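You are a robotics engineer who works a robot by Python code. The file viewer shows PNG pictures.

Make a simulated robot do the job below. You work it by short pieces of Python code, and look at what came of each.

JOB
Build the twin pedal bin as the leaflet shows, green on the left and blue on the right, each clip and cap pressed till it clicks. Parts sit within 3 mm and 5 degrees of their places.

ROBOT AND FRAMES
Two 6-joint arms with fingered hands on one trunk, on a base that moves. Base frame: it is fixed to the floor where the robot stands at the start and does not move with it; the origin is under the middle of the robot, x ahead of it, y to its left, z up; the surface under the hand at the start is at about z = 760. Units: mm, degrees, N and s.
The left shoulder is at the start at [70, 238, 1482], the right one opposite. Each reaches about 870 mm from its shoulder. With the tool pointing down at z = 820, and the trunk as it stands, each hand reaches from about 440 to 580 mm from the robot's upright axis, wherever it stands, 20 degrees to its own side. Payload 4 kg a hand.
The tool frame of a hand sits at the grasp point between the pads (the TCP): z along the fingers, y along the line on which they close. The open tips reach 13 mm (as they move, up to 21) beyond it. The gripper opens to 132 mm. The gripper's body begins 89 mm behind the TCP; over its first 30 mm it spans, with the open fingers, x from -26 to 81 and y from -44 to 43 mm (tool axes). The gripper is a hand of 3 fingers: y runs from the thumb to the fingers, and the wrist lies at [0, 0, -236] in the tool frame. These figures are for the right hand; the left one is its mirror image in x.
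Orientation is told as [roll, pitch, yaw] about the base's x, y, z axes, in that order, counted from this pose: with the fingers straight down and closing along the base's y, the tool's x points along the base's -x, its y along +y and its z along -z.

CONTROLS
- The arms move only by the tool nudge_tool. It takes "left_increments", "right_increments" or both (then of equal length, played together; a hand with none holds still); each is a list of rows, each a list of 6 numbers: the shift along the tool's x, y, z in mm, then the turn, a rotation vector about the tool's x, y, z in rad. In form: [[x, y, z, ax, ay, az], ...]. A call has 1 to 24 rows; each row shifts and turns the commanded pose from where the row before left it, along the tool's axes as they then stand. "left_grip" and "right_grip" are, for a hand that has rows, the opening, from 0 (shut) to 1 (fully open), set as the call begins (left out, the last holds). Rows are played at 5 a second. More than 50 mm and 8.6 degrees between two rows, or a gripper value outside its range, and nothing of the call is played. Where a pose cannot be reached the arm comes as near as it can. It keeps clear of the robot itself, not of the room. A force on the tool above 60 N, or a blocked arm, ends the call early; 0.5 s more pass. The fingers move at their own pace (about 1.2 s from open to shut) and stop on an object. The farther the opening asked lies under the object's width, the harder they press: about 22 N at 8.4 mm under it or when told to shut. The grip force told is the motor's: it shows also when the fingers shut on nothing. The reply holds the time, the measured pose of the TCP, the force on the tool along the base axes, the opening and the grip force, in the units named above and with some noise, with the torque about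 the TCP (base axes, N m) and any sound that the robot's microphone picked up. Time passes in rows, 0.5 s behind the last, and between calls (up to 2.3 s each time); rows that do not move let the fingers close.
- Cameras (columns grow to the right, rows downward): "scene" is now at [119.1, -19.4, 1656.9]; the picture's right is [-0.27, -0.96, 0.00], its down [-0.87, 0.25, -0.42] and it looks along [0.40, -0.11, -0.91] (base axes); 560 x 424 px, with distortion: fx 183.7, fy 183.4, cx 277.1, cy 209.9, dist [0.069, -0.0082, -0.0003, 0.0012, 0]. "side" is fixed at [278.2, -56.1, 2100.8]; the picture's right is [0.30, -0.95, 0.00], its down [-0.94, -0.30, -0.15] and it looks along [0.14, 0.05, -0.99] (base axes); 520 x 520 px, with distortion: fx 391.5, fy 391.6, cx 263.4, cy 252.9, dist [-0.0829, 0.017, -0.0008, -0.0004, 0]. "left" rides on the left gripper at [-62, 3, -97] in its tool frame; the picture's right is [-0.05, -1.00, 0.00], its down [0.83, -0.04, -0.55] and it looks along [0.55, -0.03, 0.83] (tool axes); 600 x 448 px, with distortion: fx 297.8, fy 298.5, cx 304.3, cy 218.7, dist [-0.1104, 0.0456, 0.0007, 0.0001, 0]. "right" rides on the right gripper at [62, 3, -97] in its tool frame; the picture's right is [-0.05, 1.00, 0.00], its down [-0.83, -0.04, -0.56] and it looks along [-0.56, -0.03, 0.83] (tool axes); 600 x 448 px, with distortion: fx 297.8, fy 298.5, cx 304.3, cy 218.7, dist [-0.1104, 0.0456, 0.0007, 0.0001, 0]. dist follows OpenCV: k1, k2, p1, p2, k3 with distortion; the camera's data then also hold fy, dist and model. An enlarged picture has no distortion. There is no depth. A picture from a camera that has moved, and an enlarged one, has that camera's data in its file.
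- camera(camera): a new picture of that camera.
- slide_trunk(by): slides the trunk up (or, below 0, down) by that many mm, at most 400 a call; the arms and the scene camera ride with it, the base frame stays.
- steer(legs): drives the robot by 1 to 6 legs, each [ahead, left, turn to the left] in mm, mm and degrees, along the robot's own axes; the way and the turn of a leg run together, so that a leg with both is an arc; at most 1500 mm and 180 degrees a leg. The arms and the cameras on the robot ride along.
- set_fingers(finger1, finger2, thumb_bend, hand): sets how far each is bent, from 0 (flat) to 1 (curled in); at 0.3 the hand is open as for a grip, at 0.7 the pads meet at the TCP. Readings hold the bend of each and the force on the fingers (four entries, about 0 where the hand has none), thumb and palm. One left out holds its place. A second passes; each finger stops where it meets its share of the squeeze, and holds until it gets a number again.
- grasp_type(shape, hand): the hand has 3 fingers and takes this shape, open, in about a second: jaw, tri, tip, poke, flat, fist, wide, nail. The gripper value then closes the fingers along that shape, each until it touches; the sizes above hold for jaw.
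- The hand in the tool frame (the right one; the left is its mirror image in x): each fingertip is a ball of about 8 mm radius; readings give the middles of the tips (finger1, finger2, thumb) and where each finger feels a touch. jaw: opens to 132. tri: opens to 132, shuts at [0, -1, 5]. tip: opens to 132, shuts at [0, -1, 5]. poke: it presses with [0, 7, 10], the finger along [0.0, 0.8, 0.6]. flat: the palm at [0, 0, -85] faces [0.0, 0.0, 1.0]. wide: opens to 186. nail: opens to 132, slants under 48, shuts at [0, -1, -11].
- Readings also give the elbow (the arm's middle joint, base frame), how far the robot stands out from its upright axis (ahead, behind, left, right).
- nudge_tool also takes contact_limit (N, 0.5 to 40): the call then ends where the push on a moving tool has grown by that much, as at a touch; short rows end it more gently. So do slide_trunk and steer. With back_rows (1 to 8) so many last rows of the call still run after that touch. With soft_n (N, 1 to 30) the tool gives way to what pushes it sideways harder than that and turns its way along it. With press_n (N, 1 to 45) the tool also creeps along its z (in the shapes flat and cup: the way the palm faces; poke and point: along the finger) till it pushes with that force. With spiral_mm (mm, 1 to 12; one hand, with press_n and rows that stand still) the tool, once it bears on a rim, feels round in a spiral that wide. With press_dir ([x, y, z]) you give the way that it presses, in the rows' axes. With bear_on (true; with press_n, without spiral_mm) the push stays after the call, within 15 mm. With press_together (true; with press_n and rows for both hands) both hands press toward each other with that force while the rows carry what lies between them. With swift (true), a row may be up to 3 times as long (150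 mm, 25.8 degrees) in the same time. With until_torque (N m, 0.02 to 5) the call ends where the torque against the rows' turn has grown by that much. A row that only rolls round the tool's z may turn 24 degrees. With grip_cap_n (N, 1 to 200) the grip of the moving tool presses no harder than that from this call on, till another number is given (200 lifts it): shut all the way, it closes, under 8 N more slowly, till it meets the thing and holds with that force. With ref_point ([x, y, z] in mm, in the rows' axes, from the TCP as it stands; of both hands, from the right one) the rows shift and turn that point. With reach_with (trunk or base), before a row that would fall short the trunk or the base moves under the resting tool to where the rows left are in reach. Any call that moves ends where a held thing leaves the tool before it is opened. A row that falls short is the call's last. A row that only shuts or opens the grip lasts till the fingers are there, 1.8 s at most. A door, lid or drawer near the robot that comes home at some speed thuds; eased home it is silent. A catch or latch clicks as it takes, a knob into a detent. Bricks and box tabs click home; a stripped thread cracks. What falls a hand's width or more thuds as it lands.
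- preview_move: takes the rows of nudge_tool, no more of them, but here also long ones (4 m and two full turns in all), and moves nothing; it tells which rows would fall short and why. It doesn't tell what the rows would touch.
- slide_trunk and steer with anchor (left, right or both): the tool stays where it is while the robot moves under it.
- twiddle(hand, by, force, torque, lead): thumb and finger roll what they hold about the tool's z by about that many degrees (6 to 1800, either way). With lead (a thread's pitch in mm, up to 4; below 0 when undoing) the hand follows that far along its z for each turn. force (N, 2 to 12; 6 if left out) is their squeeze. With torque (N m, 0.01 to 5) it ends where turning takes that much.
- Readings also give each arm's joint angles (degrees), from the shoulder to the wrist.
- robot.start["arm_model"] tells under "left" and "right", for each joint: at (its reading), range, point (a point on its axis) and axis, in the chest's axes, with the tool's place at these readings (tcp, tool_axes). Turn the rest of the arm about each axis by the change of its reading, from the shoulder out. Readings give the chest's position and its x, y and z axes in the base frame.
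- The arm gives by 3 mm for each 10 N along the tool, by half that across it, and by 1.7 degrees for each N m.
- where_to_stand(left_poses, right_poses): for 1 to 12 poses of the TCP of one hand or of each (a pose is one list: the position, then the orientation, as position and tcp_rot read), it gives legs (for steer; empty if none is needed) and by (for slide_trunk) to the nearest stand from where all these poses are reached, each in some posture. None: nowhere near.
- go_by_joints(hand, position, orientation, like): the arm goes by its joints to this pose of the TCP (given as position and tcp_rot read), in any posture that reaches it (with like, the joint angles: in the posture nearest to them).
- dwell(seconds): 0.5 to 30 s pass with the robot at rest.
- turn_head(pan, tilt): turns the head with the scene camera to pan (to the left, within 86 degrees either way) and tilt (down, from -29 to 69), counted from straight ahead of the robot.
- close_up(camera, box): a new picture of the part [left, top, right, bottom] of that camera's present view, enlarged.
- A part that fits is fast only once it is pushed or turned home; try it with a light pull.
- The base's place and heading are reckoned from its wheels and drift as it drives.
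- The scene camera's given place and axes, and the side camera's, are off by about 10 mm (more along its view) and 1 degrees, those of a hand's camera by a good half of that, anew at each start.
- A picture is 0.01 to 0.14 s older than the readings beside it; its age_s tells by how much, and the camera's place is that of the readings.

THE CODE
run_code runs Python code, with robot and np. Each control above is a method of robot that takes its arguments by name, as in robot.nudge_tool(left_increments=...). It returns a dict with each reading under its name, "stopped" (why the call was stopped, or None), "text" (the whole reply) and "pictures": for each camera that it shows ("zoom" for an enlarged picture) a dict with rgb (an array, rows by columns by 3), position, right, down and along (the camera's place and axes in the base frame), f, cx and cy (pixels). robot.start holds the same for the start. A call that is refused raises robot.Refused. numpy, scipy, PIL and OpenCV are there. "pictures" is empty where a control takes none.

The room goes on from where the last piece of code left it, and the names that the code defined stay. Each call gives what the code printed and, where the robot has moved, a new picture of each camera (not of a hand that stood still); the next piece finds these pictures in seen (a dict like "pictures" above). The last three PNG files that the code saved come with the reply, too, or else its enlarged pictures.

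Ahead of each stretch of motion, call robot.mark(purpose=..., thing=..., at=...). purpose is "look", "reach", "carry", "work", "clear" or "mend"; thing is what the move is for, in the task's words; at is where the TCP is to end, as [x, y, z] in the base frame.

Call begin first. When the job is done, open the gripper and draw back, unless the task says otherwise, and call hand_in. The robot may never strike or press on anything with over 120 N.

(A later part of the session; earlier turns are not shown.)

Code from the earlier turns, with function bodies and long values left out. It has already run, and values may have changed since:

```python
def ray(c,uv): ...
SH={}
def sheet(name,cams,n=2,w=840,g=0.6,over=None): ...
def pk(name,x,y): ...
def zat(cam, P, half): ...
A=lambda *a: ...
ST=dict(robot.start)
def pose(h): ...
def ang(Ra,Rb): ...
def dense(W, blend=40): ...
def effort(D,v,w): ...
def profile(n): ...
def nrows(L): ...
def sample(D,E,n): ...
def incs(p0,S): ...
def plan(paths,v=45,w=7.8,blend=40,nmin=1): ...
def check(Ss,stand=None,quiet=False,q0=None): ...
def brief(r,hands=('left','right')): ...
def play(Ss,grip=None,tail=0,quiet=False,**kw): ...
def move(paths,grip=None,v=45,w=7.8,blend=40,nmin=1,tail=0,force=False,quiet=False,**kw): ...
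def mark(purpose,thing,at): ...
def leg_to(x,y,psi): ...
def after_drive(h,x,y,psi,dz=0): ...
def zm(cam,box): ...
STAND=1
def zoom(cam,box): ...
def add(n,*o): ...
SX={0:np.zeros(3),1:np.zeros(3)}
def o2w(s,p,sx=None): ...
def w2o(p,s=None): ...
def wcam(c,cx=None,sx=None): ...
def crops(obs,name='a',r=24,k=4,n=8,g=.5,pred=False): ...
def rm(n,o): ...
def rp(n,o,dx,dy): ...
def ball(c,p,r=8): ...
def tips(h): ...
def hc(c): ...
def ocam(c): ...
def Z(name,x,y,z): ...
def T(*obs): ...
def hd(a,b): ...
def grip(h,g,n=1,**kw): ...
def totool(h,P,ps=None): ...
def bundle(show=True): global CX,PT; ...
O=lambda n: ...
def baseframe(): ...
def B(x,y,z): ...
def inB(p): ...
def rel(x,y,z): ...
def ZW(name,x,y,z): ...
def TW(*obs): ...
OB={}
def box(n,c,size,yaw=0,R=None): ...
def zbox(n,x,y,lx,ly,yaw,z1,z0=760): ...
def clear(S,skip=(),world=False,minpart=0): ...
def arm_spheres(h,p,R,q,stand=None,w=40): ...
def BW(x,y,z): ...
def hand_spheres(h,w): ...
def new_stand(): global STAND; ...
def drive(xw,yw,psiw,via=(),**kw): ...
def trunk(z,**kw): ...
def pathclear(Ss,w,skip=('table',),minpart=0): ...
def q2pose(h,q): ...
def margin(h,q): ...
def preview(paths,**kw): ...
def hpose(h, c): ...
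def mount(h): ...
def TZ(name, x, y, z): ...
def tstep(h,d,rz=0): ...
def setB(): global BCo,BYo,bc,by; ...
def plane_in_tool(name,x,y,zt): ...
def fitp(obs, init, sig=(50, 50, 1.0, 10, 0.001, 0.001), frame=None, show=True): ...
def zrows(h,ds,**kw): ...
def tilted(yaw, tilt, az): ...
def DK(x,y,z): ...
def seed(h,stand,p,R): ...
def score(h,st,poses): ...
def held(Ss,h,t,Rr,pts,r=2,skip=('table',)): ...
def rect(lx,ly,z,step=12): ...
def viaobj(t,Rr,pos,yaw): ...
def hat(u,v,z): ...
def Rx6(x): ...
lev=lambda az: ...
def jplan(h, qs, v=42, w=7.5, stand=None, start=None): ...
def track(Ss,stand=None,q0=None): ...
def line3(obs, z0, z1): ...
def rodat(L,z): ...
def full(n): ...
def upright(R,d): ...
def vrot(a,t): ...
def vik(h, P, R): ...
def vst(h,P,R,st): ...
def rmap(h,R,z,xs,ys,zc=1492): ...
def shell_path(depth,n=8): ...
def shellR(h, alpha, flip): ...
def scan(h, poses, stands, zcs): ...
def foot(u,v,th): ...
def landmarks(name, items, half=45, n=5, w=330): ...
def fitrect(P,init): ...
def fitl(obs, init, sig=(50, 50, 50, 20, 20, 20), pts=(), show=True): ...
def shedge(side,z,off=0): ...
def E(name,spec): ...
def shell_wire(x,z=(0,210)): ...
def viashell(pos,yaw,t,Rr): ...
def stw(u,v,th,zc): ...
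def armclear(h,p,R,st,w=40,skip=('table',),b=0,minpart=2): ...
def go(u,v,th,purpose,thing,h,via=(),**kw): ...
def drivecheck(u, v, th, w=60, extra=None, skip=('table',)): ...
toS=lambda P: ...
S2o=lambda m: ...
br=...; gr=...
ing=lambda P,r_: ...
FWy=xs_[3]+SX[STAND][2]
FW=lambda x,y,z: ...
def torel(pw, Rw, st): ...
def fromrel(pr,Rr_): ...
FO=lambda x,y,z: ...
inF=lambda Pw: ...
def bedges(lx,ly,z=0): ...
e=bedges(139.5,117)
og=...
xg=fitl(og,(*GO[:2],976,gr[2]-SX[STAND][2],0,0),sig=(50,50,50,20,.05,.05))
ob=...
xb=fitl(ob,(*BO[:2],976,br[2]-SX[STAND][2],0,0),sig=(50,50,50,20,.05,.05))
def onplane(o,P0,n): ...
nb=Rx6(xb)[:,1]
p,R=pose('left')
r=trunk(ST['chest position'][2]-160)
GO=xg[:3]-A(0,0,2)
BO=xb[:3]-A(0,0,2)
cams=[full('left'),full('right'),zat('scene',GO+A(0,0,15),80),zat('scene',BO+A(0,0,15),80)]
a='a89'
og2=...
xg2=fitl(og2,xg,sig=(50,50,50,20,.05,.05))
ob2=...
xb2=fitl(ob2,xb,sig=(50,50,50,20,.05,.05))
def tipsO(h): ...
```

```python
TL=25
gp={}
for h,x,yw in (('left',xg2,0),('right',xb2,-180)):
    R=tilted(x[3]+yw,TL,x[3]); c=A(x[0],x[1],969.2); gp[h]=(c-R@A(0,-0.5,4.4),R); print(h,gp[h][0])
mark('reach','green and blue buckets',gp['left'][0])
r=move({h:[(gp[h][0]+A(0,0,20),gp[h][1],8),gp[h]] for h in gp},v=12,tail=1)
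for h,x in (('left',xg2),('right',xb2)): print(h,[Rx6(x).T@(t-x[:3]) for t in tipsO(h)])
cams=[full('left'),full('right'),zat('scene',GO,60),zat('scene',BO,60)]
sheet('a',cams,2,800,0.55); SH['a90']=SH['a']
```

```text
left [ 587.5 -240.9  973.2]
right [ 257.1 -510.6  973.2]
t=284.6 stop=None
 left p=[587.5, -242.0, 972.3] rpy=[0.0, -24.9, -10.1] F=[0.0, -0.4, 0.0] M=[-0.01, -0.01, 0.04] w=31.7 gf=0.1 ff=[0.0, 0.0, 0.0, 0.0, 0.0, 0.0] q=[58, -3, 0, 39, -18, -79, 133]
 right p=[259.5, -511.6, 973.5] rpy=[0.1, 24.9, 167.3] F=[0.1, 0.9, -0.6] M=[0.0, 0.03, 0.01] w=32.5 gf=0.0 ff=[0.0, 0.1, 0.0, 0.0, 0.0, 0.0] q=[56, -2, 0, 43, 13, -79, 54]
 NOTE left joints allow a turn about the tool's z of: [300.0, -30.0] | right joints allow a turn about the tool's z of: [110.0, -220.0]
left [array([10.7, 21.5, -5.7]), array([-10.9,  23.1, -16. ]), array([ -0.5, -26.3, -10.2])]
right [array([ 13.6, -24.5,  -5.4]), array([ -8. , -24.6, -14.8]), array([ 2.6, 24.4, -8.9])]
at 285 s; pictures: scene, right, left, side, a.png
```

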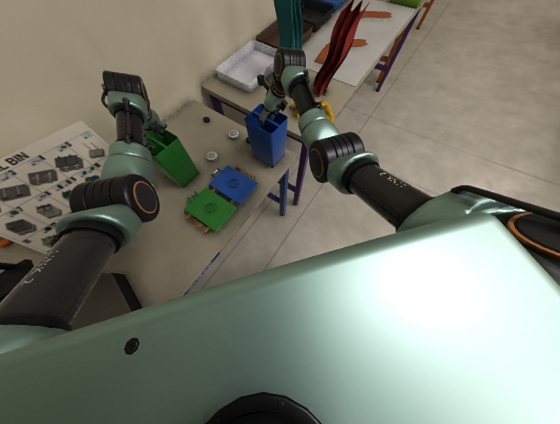

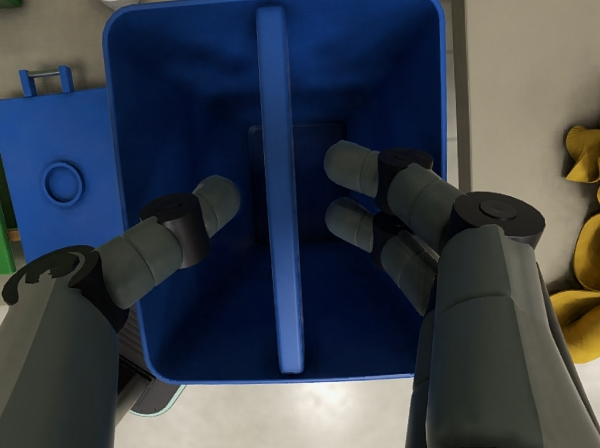

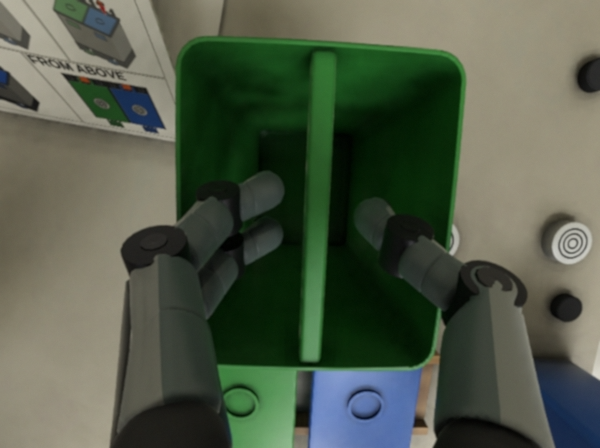

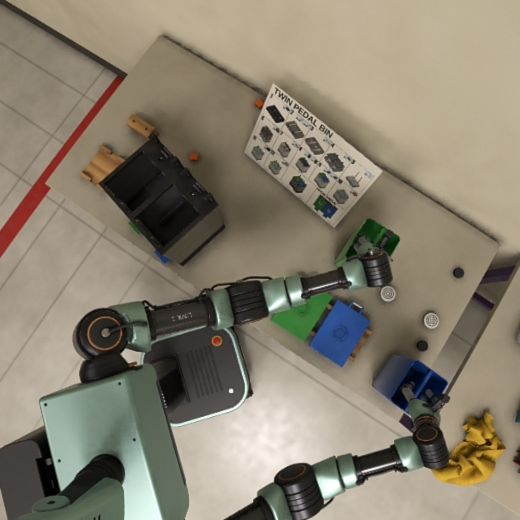

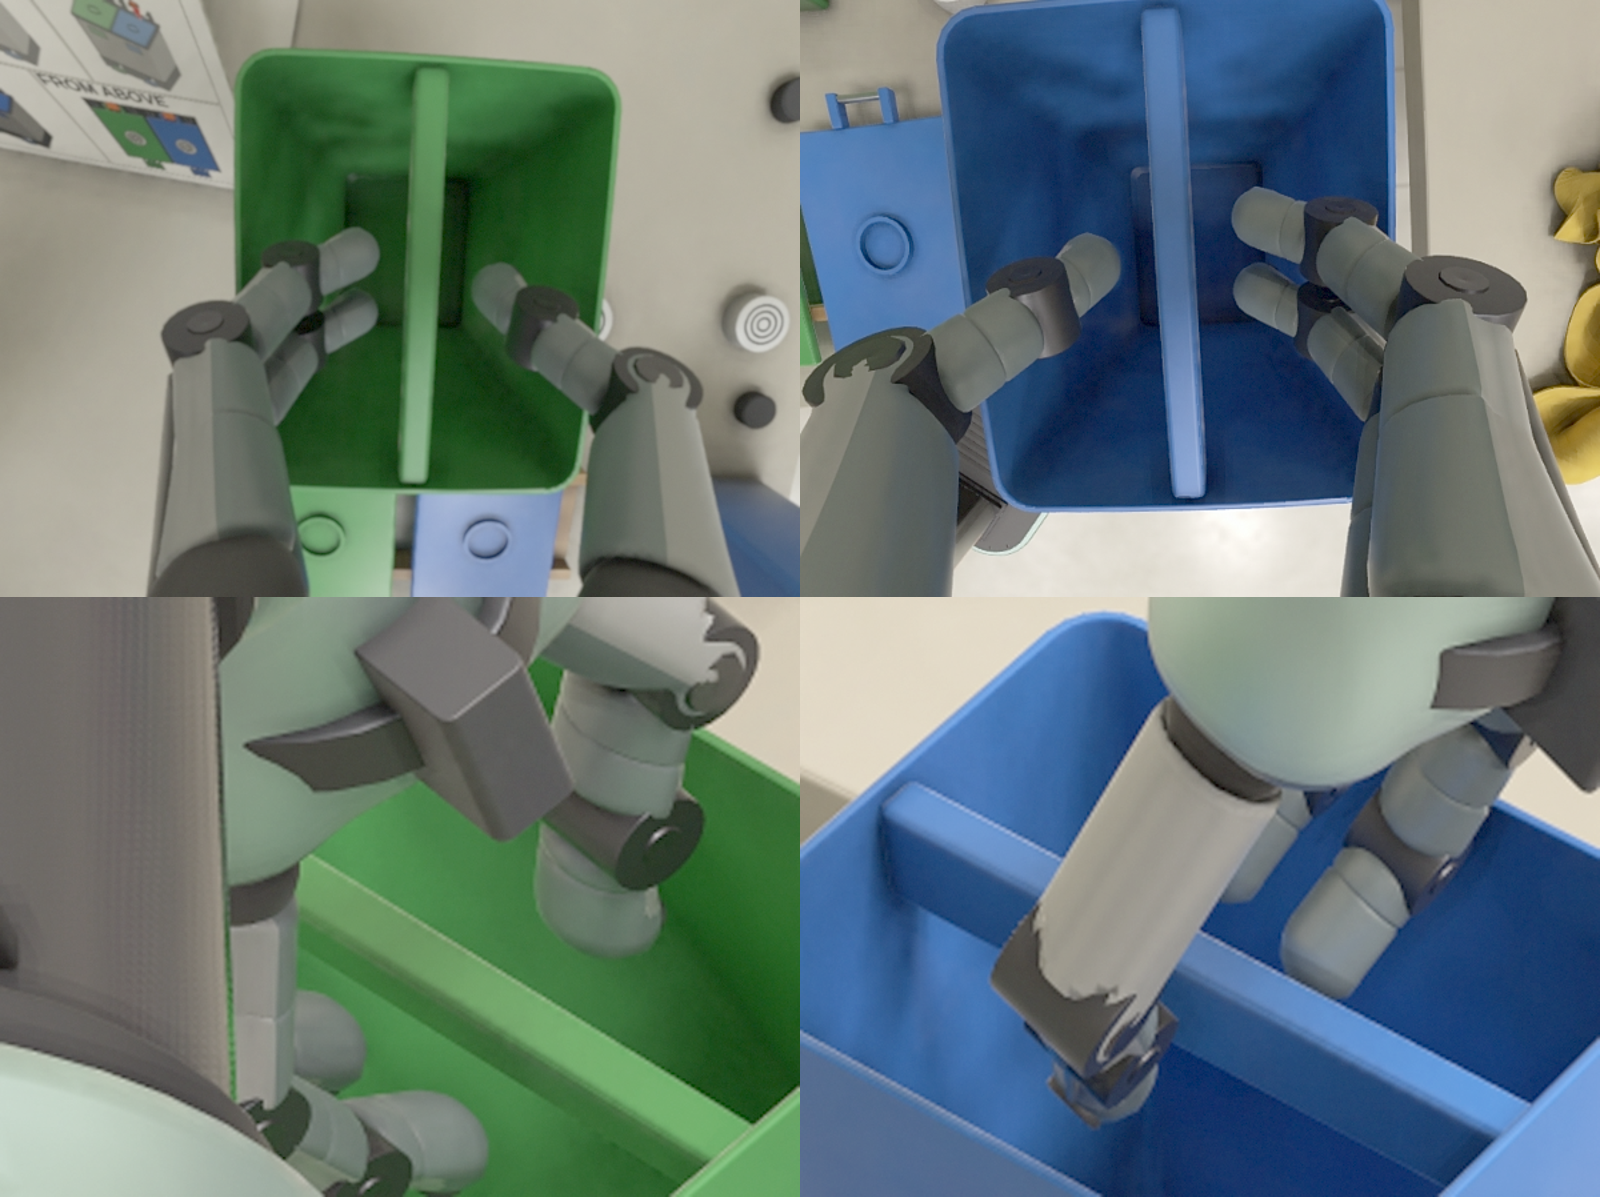

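```python
mark('reach','green and blue buckets',pose('left')[0])
r=grip(['left','right'],0.0,n=2)
for h,x in (('left',xg2),('right',xb2)): print(h,[Rx6(x).T@(t-x[:3]) for t in tipsO(h)])
```

```text
t=286.6 stop=None
 left p=[588.3, -240.7, 972.7] rpy=[0.1, -24.9, -10.1] F=[0.3, -0.4, 0.0] M=[0.04, 0.0, 0.02] w=5.7 gf=22.3 ff=[9.4, 10.7, 0.1, 0.1, 20.3, 0.1] q=[58, -3, 0, 40, -18, -79, 133]
 right p=[259.7, -511.7, 973.1] rpy=[0.2, 24.9, 167.3] F=[-0.3, 0.2, 0.4] M=[0.03, 0.01, 0.0] w=7.9 gf=21.9 ff=[9.2, 10.0, 0.0, 0.1, 19.2, 0.0] q=[56, -2, 0, 43, 13, -79, 54]
 NOTE left_mean force: [0.04, 0.07, 0.07] | left_touch: [[-12.2, 4.2, 4.7], [12.0, 5.2, 5.4], [-0.5, -4.7, 3.1]] | right_mean force: [-0.03, 0.07, 0.09] | right_touch: [[12.0, 7.0, 3.8], [-11.3, 7.6, 5.7], [0.0, -2.8, 2.9]] | left joints allow a turn about the tool's z of: [300.0, -30.0] | right joints allow a turn about the tool's z of: [110.0, -220.0]
  tips [[-12.6, 10.7, 5.0], [12.3, 10.7, 4.7], [-0.4, -10.3, 4.0]] bend [0.69, 0.68, 0.69]
  tips [[11.5, 11.8, 3.8], [-11.8, 12.1, 4.3], [-0.8, -9.1, 3.0]] bend [0.68, 0.68, 0.69]
left [array([12.4, 11.5, -5.2]), array([-10.3,  11.6, -15.4]), array([ 0.9, -9.5, -9.5])]
right [array([ 13. , -12.8,  -4.3]), array([ -8. , -13.2, -14.5]), array([ 1.4,  8.1, -8.8])]
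at 287 s; pictures: scene, right, left, side
```

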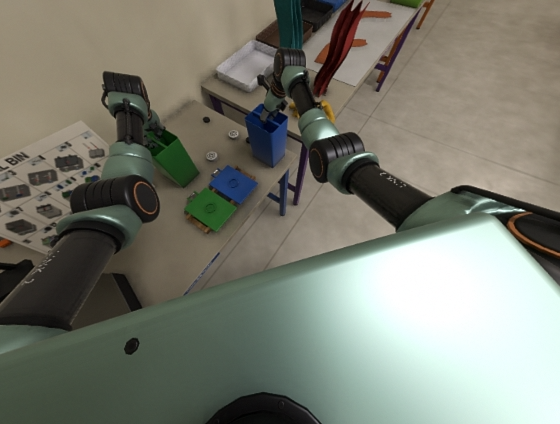

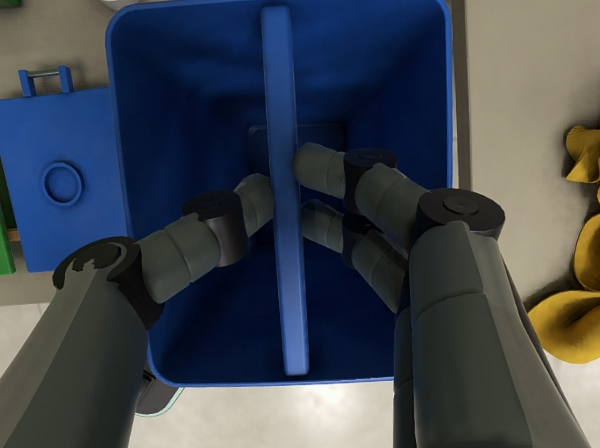

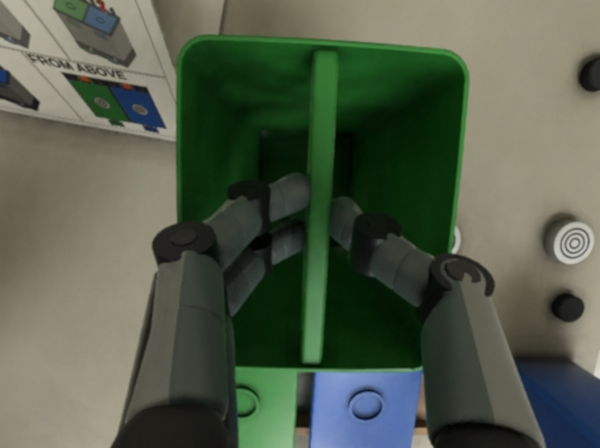

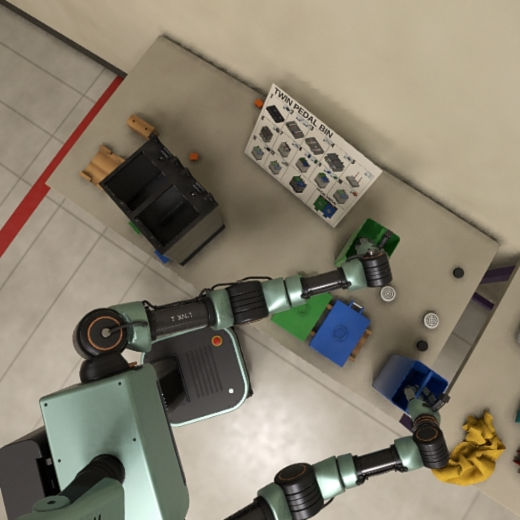

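```python
OB.pop('gb');OB.pop('bb')
p,R=pose('left')
mark('carry','green and blue buckets',p+A(0,0,1492-ST['chest position'][2]))
r=trunk(1492); brief(r)
cams=[full('left'),full('right'),zat('scene',pose('left')[0]-A(0,0,110),160),zat('scene',pose('right')[0]-A(0,0,110),160)]
sheet('a',cams,2,800,0.55); SH['a91']=SH['a']
```

```text
chest [-100.5, 160.7, 1491.4] None
t=289.3 stop=None
 left p=[587.4, -241.4, 1144.8] rpy=[0.1, -24.9, -10.1] F=[0.1, 0.0, -1.9] M=[-0.02, 0.01, -0.03] w=5.6 gf=21.8 ff=[9.6, 10.3, 0.0, 0.1, 19.9, 0.0] q=[58, -3, 0, 40, -18, -79, 133]
 right p=[260.1, -510.4, 1146.6] rpy=[0.0, 24.9, 167.4] F=[0.0, -0.5, -1.9] M=[0.01, 0.01, 0.02] w=6.6 gf=22.2 ff=[9.5, 9.6, 0.1, 0.1, 18.9, 0.0] q=[56, -2, 0, 44, 13, -80, 54]
 NOTE left_touch: [[-12.4, 5.6, 4.7], [11.3, 4.9, 4.9], [0.0, -3.9, 4.1]] | right_touch: [[12.1, 7.2, 3.6], [-11.2, 6.3, 4.6], [-0.2, -2.9, 4.0]]
at 289 s; pictures: scene, right, left, side, a.png
```

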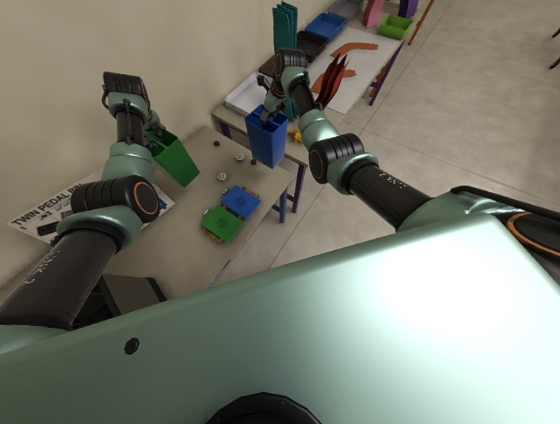

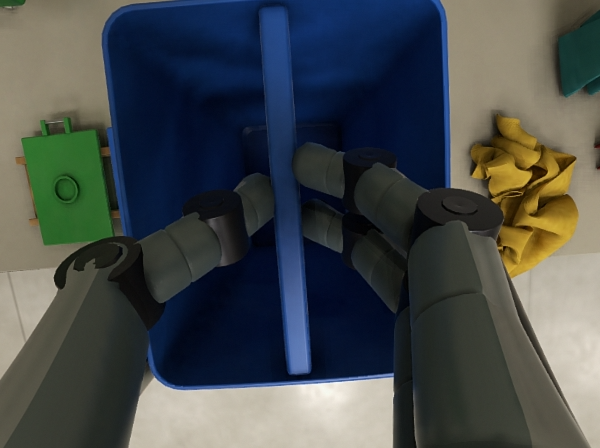

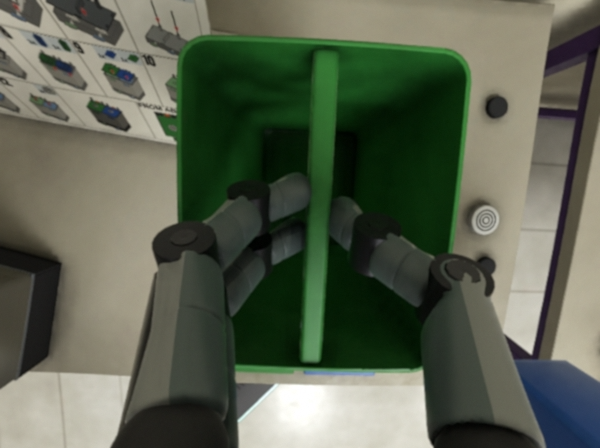

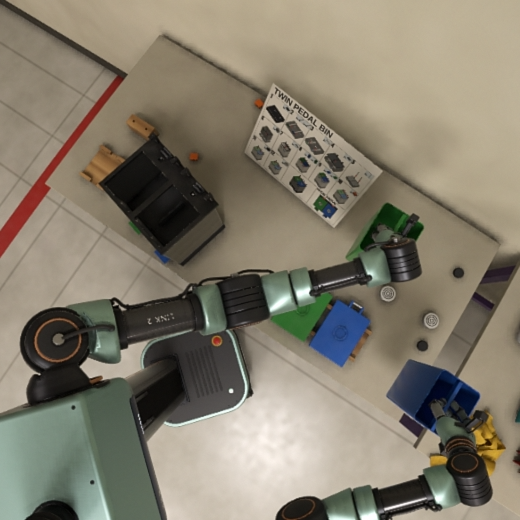

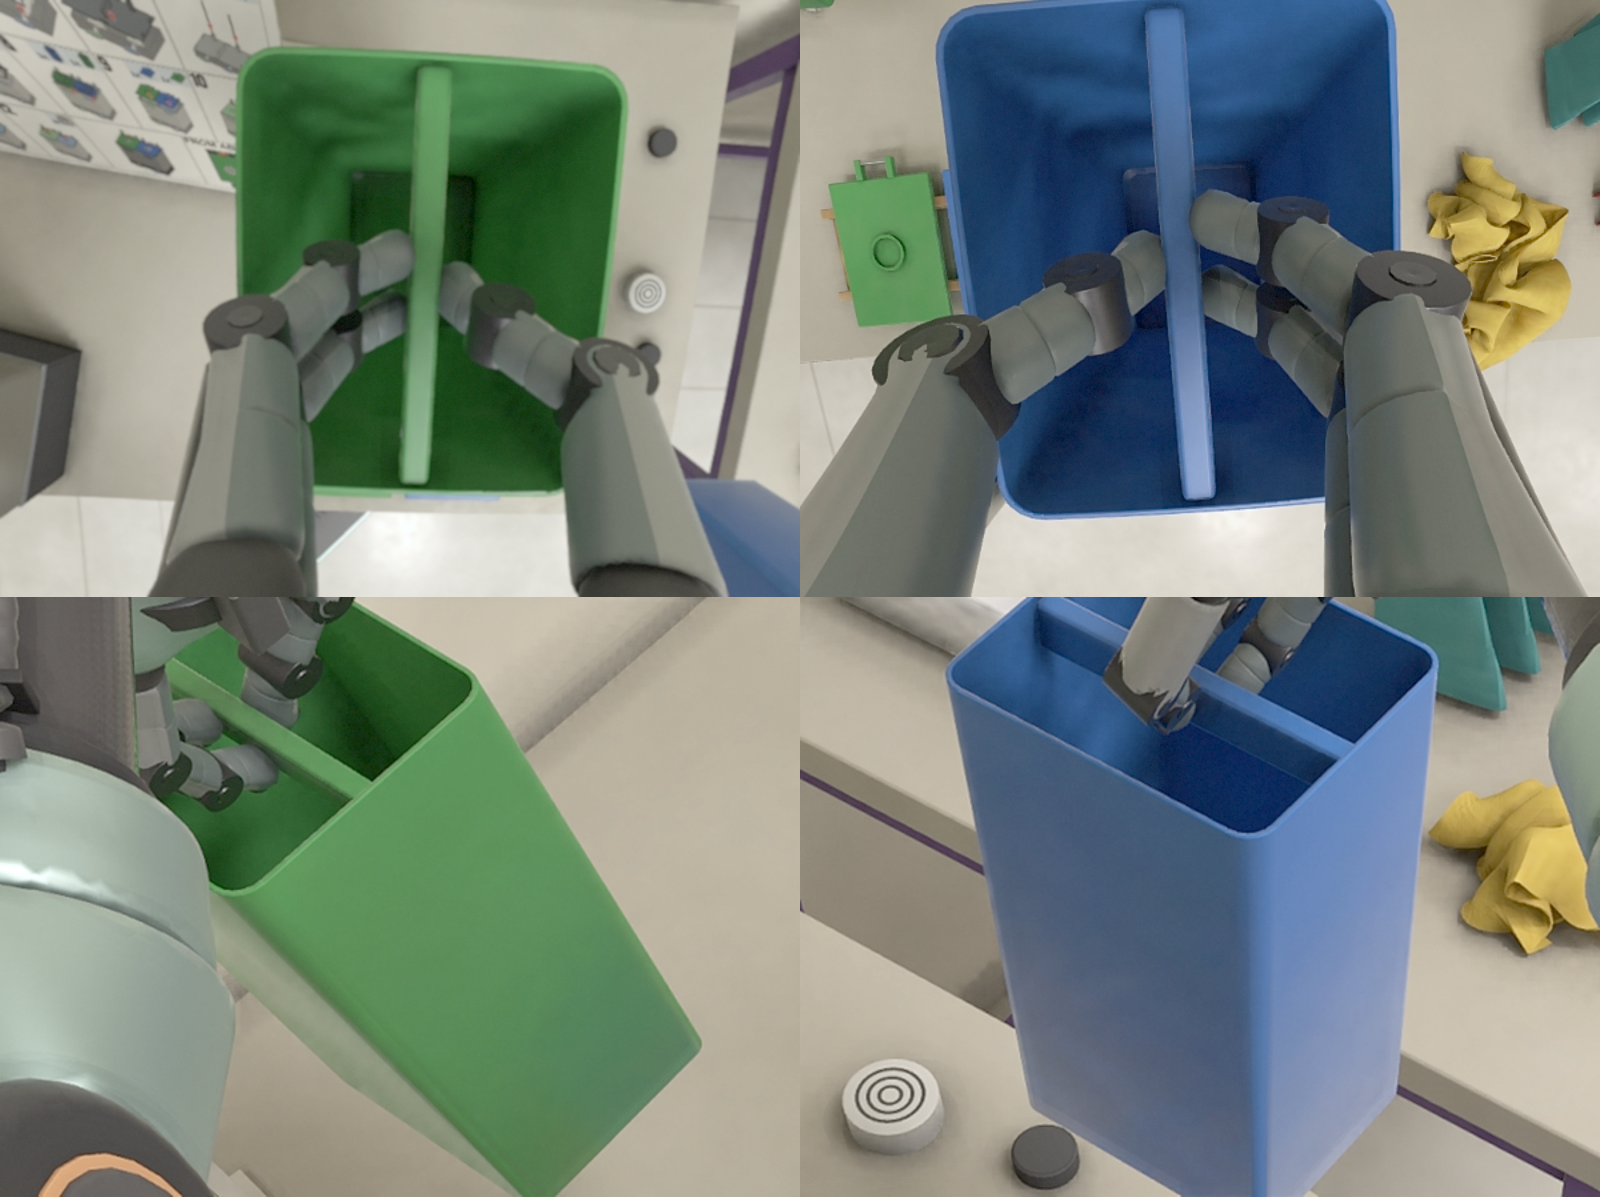

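```python
def zin(h):
    return zm(h,[230,100,380,212])
cams=[zin('left'),zin('right')]
sheet('a',cams,2,800,0.35); SH['a92']=SH['a']
# inner bottom corners from the standing buckets
for nm,x,pts in (('g',xg2,[(348,176),(469,181),(462,322)]),('b',xb2,[(1131,168),(1263,164),(1138,323)])):
    print(nm,[Rx6(x).T@(Z('a90',u,v,763)-x[:3]) for u,v in pts])
spots=[(u,v) for u in range(-460,-300,20) for v in range(400,801,20)]; ths=list(range(-60,40,2))
stands=[(u,v,th) for u,v in spots for th in ths]
Ml=scan('left',[(FW(-16,68,z),tilted(FWy,TL,FWy)) for z in (1280,1150,1035)],stands,[1492,1492,1492]).min(1).max(1).reshape(len(spots),-1)
Mr=scan('right',[(FW(-16,-68,z),tilted(FWy-180,TL,FWy)) for z in (1280,1150,1035)],stands,[1492]*3).min(1).max(1).reshape(len(spots),-1)
res=[]
for s,a_,b in zip(spots,Ml,Mr):
    ia=np.where(a_>15)[0]; ib=np.where(b>15)[0]
    if len(ia) and len(ib): res.append((ths[ib.min()]-ths[ia.max()],s,ths[ia.max()],ths[ib.min()],round(a_[ia.max()]),round(b[ib.min()])))
for x in sorted(res)[:14]: print(x)
```

```text
g [array([  61.8,   50.9, -215.7]), array([  62.2,  -49.5, -215.7]), array([ -57.6,  -50.8, -215.7])]
b [array([  63.4,   50.4, -215.8]), array([  61.1,  -52.8, -215.8]), array([ -60.4,   53.4, -215.8])]
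(26, (-400, 640), -26, 0, 15, 16)
(28, (-420, 560), -22, 6, 17, 15)
(28, (-400, 620), -26, 2, 16, 15)
(28, (-400, 660), -28, 0, 16, 17)
(30, (-420, 580), -24, 6, 17, 16)
(30, (-420, 600), -26, 4, 18, 16)
(30, (-400, 680), -30, 0, 15, 17)
(30, (-380, 720), -34, -4, 15, 17)
(32, (-420, 620), -28, 4, 18, 17)
(32, (-380, 740), -36, -4, 15, 18)
(34, (-420, 640), -30, 4, 17, 17)
(34, (-400, 700), -34, 0, 16, 17)
(34, (-380, 760), -38, -4, 16, 16)
(34, (-360, 800), -40, -6, 15, 18)
at 289 s; pictures: a.png
```

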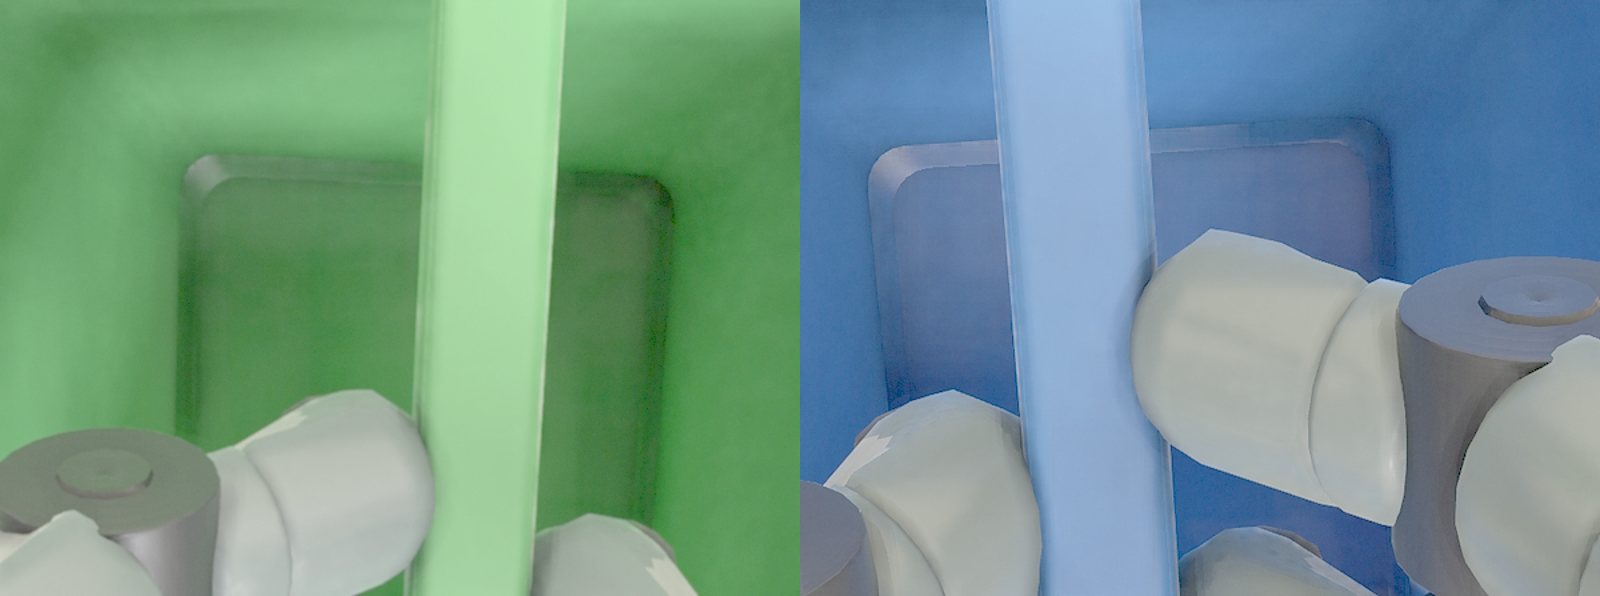

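```python
ei=bedges(124.8,104,-215.7)
a='a91'
og3=E(a,[(e['L'],[(237,90),(236,200),(237,280)]),(e['R'],[(629,110),(619,220),(606,320)]),(e['B'],[(275,46),(430,53),(590,64)]),(e['F'],[(330,495),(430,494),(540,494)])])+E('a92',[(ei['L'],[(178,220),(176,400)]),(ei['R'],[(674,230),(660,480)]),(ei['B'],[(230,154),(400,162),(620,174)])])
p,R=pose('left'); xg3=fitl(og3,(*(p[:2]),p[2]+6,xg2[3],0,0))
ob3=E(a,[(e['L'],[(936,55),(950,210),(998,470)]),(e['R'],[(1396,30),(1400,150),(1400,240)]),(e['B'],[(980,5),(1050,1)]),(e['F'],[(1050,519),(1200,514),(1310,505)])])+E('a92',[(ei['L'],[(868,200),(888,390)]),(ei['R'],[(1391,160),(1396,260)]),(ei['B'],[(915,145),(1180,127),(1340,117)])])
p,R=pose('right'); xb3=fitl(ob3,(*(p[:2]),p[2]+6,xb2[3],0,0))
IH={}
for h,x in (('left',xg3),('right',xb3)):
    p,R=pose(h); IH[h]=(R.T@(x[:3]-p),R.T@Rx6(x)); print(h,IH[h][0])
def heldpose(h,ps=None):
    p,R=pose(h) if ps is None else ps; return p+R@IH[h][0],R@IH[h][1]
FWy+=0.3
SL=(-410,610,-26); SR=(-410,610,4)
car={}
for h,S_,Y in (('left',SL,68),('right',SR,-68)):
    pw,Rw=viashell(FW(-16,Y,1290),FWy,*IH[h]); pr,Rr_=torel(pw,Rw,stw(*S_,1492)); car[h]=fromrel(pr,Rr_); print(h,pr)
Ss=preview({h:[car[h]] for h in car}); pathclear(Ss,10)
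BP=rect(140,118,0)+rect(132,108,-218)+rect(136,112,-110)
for h in car: held(Ss,h,*IH[h],BP)
```

```text
fit [ 590.3 -241.4 1151.4  -10.2   -0.8   -1.1] +- [0.3 0.3 0.3 0.3 0.1 0.1] 
 res [0.6, 0.2, 0.1, -0.5, -0.2, -0.5, 0.4, -0.0, 0.0, -1.6, -0.2, 0.3, -0.3, -0.1, 0.0, 0.8, 0.3, 0.2, -0.3]
fit [ 257.8 -511.4 1151.6  -11.9   -0.3    1.8] +- [0.4 0.3 0.3 0.3 0.1 0.1] 
 res [1.0, -0.4, 0.7, -0.4, -0.1, -0.3, 0.6, 0.1, 0.1, -0.5, -0.4, -0.2, 0.2, -0.0, 0.1, -0.0, 0.1, 0.0]
left [-5.4  0.5 -4.8]
right [ 0.3  1.5 -5.4]
left [ 737.4  266.8 1283.4]
right [ 736.8 -267.4 1284.9]
left rows 9 margins [18, 18, 18, 18, 19, 19, 18, 17, 16] dq 5 q [ 60.   0.   0.  63.  -6. -99. 100.]
right rows 9 margins [17, 17, 17, 18, 18, 19, 18, 16, 16] dq 8 q [ 60.  -0.   0.  63. -10. -99. 105.]
every row is in reach
left clearance [('leaf', (224, 0, 0)), ('posts', (302, 5, 3)), ('wall', (312, 2, 0))]
right clearance [('lids', (365, 0, 0)), ('table2', (378, 0, 0)), ('wall', (585, 2, 0))]
held clearance [('leaf', (79, 0)), ('lids', (166, 0)), ('wall', (268, 3))]
held clearance [('lids', (162, 0)), ('table2', (187, 0)), ('leaf', (491, 0)), ('wall', (567, 3))]
at 289 s; pictures: scene, side
```

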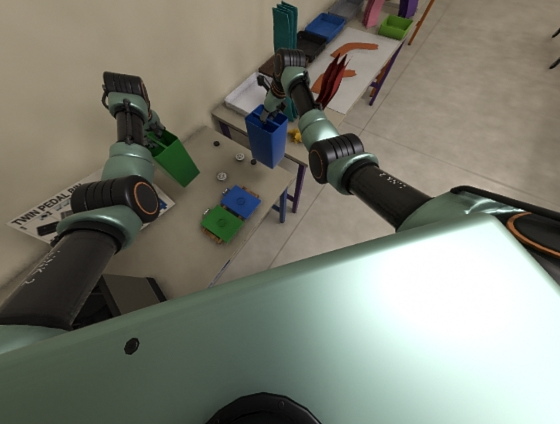

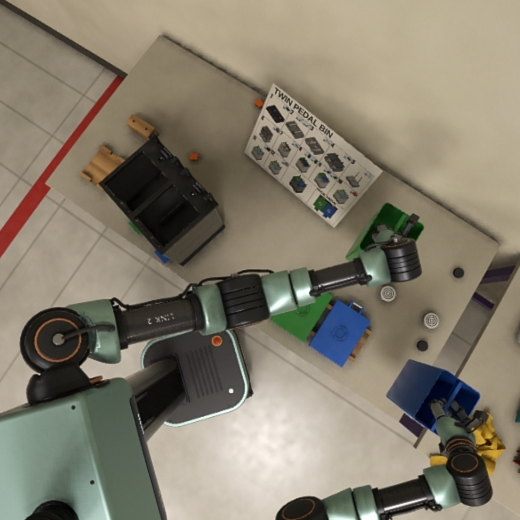

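```python
def zover(name,base,top,z0=1047):
    b=ZW(name,*base,z0); zs=np.arange(z0,z0+90,0.5); d=[np.linalg.norm(ZW(name,*top,z)[:2]-b[:2]) for z in zs]; i=np.argmin(d); return inF(b),zs[i],d[i]
print(zover('a85',(1503,192),(1480,148))); print(zover('a85',(608,124),(571,54)))
for z in (1100,1105): print([inF(ZW('a85',x,y,z)) for x,y in [(1400,175),(1430,198),(1458,172),(1432,143),(1455,120),(1480,148)]])
c=FW(95,0,0); zbox('posts',c[0],c[1],34,264,FWy,1108,1040)
for ztop in (1290,1345):
  car={}
  for h,S_,Y in (('left',SL,68),('right',SR,-68)):
    pw,Rw=viashell(FW(-16,Y,ztop),FWy,*IH[h]); pr,Rr_=torel(pw,Rw,stw(*S_,1492)); car[h]=fromrel(pr,Rr_)
  Ss=plan({h:[car[h]] for h in car}); check(Ss)
```

```text
(array([ 111.2, -123.1, 1047. ]), np.float64(1093.5), np.float64(0.7238306566432688))
(array([ 109.1,  113.6, 1047. ]), np.float64(1094.0), np.float64(1.813354022783168))
[array([  87.9, -115.5, 1100. ]), array([  89.7, -126.3, 1100. ]), array([ 100.6, -125.9, 1100. ]), array([ 100.8, -114.6, 1100. ]), array([ 110.1, -114. , 1100. ]), array([ 109.8, -124.9, 1100. ])]
[array([  87.5, -117.1, 1105. ]), array([  89.3, -127.8, 1105. ]), array([ 100.1, -127.5, 1105. ]), array([ 100.3, -116.2, 1105. ]), array([ 109.6, -115.6, 1105. ]), array([ 109.3, -126.5, 1105. ])]
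left rows 9 margins [18, 18, 18, 18, 19, 19, 18, 17, 16] dq 5 q [ 60.   0.   0.  63.  -6. -99. 100.]
right rows 9 margins [17, 17, 17, 18, 18, 19, 18, 16, 16] dq 8 q [ 60.  -0.   0.  63. -10. -99. 105.]
left rows 9 margins [18, 18, 18, 19, 19, 17, 14, 12, 11] dq 6 q [  66.    0.    0.   62.   -6. -104.  100.]
right rows 9 margins [17, 17, 18, 18, 19, 16, 13, 12, 11] dq 8 q [  66.   -0.    0.   61.  -10. -104.  104.]
at 289 s; pictures: none, as the robot has not moved
```

```python
c=FW(99,0,0); zbox('posts',c[0],c[1],25,252,FWy,1095,1040)
car={}
for h,S_,Y in (('left',SL,68),('right',SR,-68)):
    pw,Rw=viashell(FW(-16,Y,1338),FWy,*IH[h]); pr,Rr_=torel(pw,Rw,stw(*S_,1492)); car[h]=fromrel(pr,Rr_)
mark('carry','green and blue buckets',car['left'][0])
r=move({h:[car[h]] for h in car},v=35,w=5)
ex=np.vstack([heldpose(h)[0]+np.array(BP)@heldpose(h)[1].T for h in car])
print(ex[:,2].min())
drivecheck(*SL,w=10,extra=ex)
```

```text
t=292.4 stop=None
 left p=[570.2, -233.8, 1332.2] rpy=[1.3, -24.1, -38.4] F=[-0.3, -0.4, -2.0] M=[0.05, 0.02, 0.0] w=5.6 gf=21.8 ff=[9.4, 10.4, 0.0, 0.0, 19.7, 0.1] q=[64, 0, 0, 64, -6, -104, 99]
 right p=[155.1, -572.9, 1331.5] rpy=[2.2, 24.5, 112.2] F=[0.5, -0.5, -2.7] M=[0.02, 0.01, -0.02] w=6.2 gf=21.7 ff=[9.4, 9.7, 0.0, 0.1, 19.0, 0.1] q=[64, 0, 0, 65, -10, -105, 104]
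 NOTE left_touch: [[-11.9, 6.4, 4.7], [10.9, 4.3, 4.9], [0.1, -5.5, 3.8]] | right_touch: [[11.2, 6.9, 5.5], [-11.5, 6.9, 4.3], [-1.1, -2.8, 4.5]] | left joints allow a turn about the tool's z of: [270.0, -70.0] | right joints allow a turn about the tool's z of: [60.0, -270.0]
1118.3137179464495
drive clearance [(('held', 'posts'), (25, 0, np.float64(0.54))), (('held', 'bin'), (72, 0, np.float64(0.54))), (('held', 'leaf'), (163, 0, np.float64(0.04))), (('left', 'posts'), (220, 0, np.float64(0.62))), (('left', 'bin'), (267, 0, np.float64(0.62)))]
at 292 s; pictures: scene, right, left, side
```

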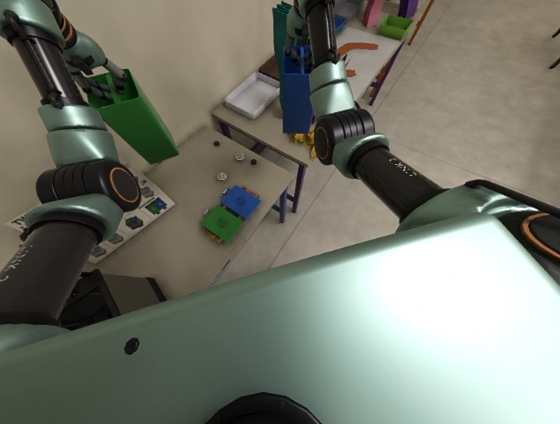

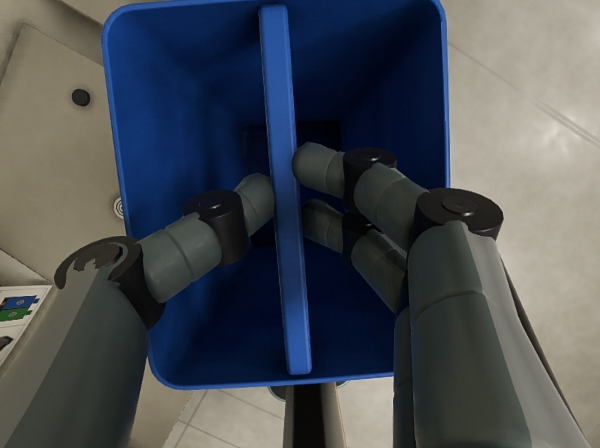

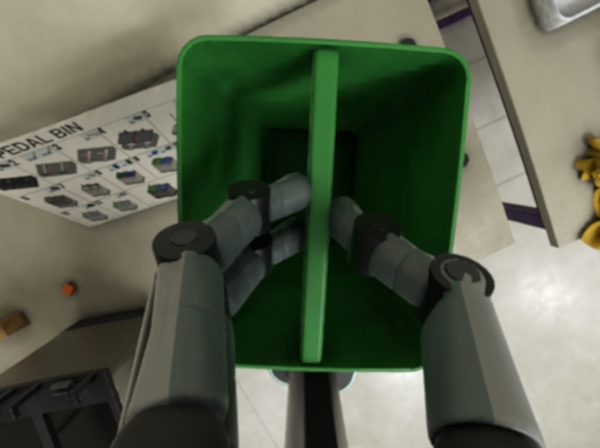

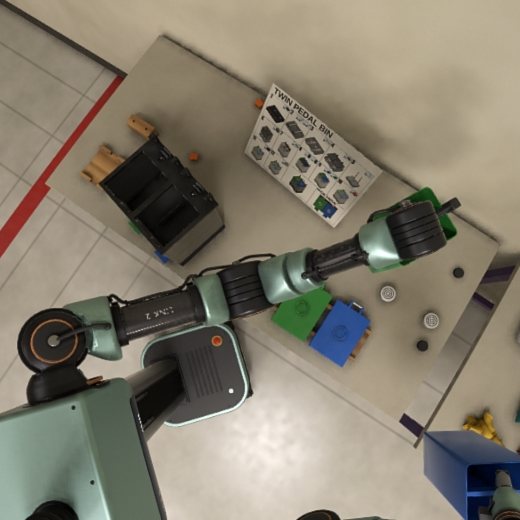

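```python
r=go(*SL,'carry','green bucket','left')
landmarks('a93',[('scene','leafTL'),('scene','leafBR'),('scene','leafTR'),('scene','fFR'),('scene','fBR'),('scene','fFL'),('scene','baseFR'),('scene','baseFL'),('scene','gring'),('right','gring'),('right','fFR'),('right','leafBR')],n=4,w=420)
```

```text
legs [[-477.3, 266.7, 13.4]] -> [-259.9, 695.7, -37.5]
t=296.2 stop=None
 left p=[488.0, 452.4, 1333.4] rpy=[1.2, -24.2, -25.8] F=[0.2, -0.1, -1.9] M=[0.0, 0.03, -0.02] w=5.6 gf=22.2 ff=[9.7, 10.1, 0.0, 0.0, 19.9, 0.0] q=[64, 0, 0, 64, -6, -104, 99]
 right p=[158.9, 30.5, 1333.3] rpy=[2.2, 24.5, 125.0] F=[0.9, 0.1, -2.6] M=[0.01, 0.01, 0.01] w=6.6 gf=22.1 ff=[9.6, 9.9, 0.1, 0.0, 19.5, 0.0] q=[64, 0, 0, 64, -10, -105, 104]
 NOTE left_touch: [[-12.0, 5.6, 3.7], [11.4, 4.5, 5.1], [0.0, -4.9, 4.1]] | right_touch: [[11.7, 7.0, 3.4], [-10.8, 7.0, 4.6], [-1.1, -3.0, 4.2]]
stand uv [-408.   620.3] -26.3661505855405
out of view right leafBR
at 296 s; pictures: scene, right, left, side, a.png
```

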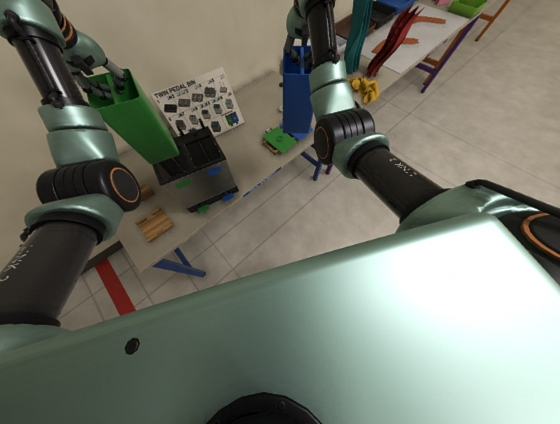

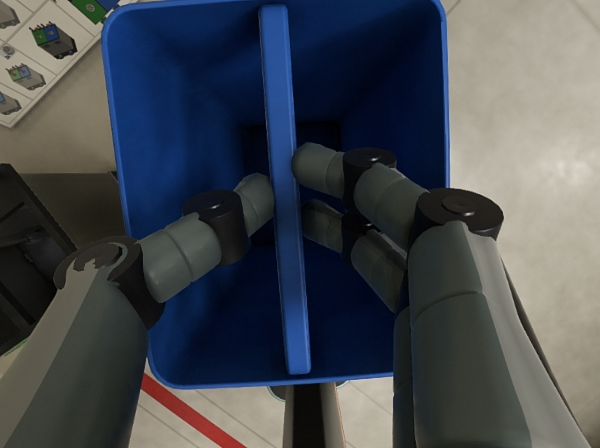

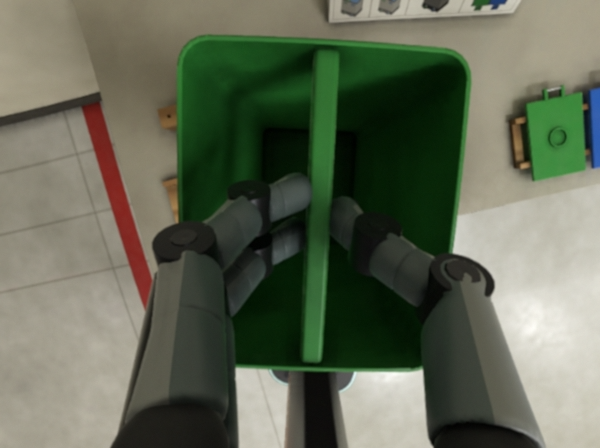

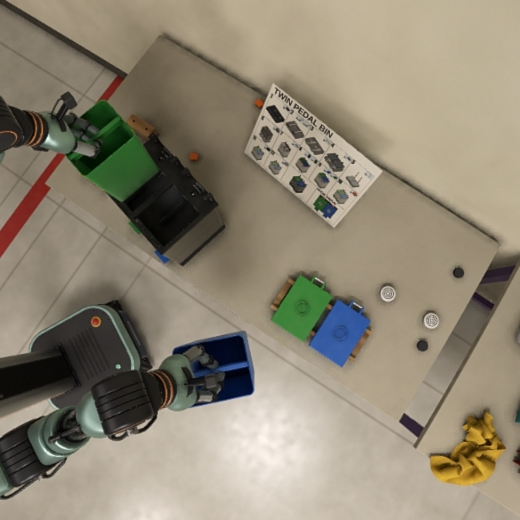

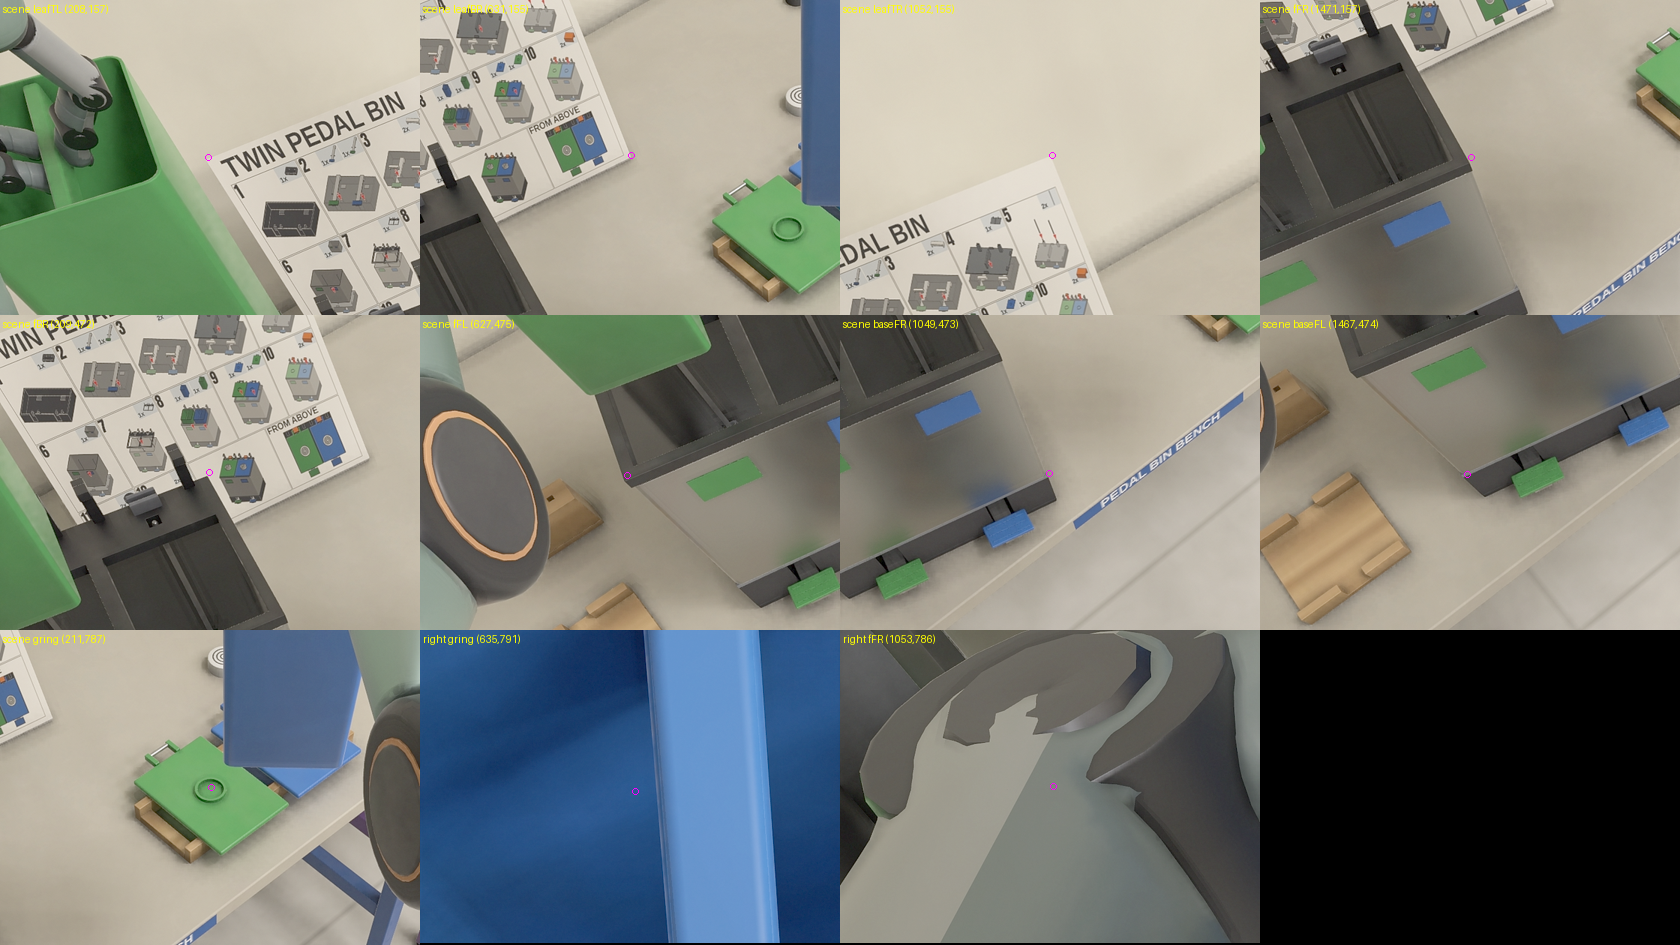

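```python
a='a93'
add('leafBR',(a,630,158)); add('gring',(a,210,789)); add('leafTL',(a,208,161)); add('leafTR',(a,1052,157)); add('leafg',(a,305,449)); add('leafb',(a,327,440)); add('baseFR',(a,1048,477)); add('baseFL',(a,1463,476))
cams=[zm('scene',[140,135,200,190]),zm('scene',[180,115,240,170]),zat('side',FW(-16,68,1100),130),zm('left',[510,75,600,190])]
sheet('a',cams,2,800,0.5); SH['a94']=SH['a']
```

```text
at 296 s; pictures: a.png
```

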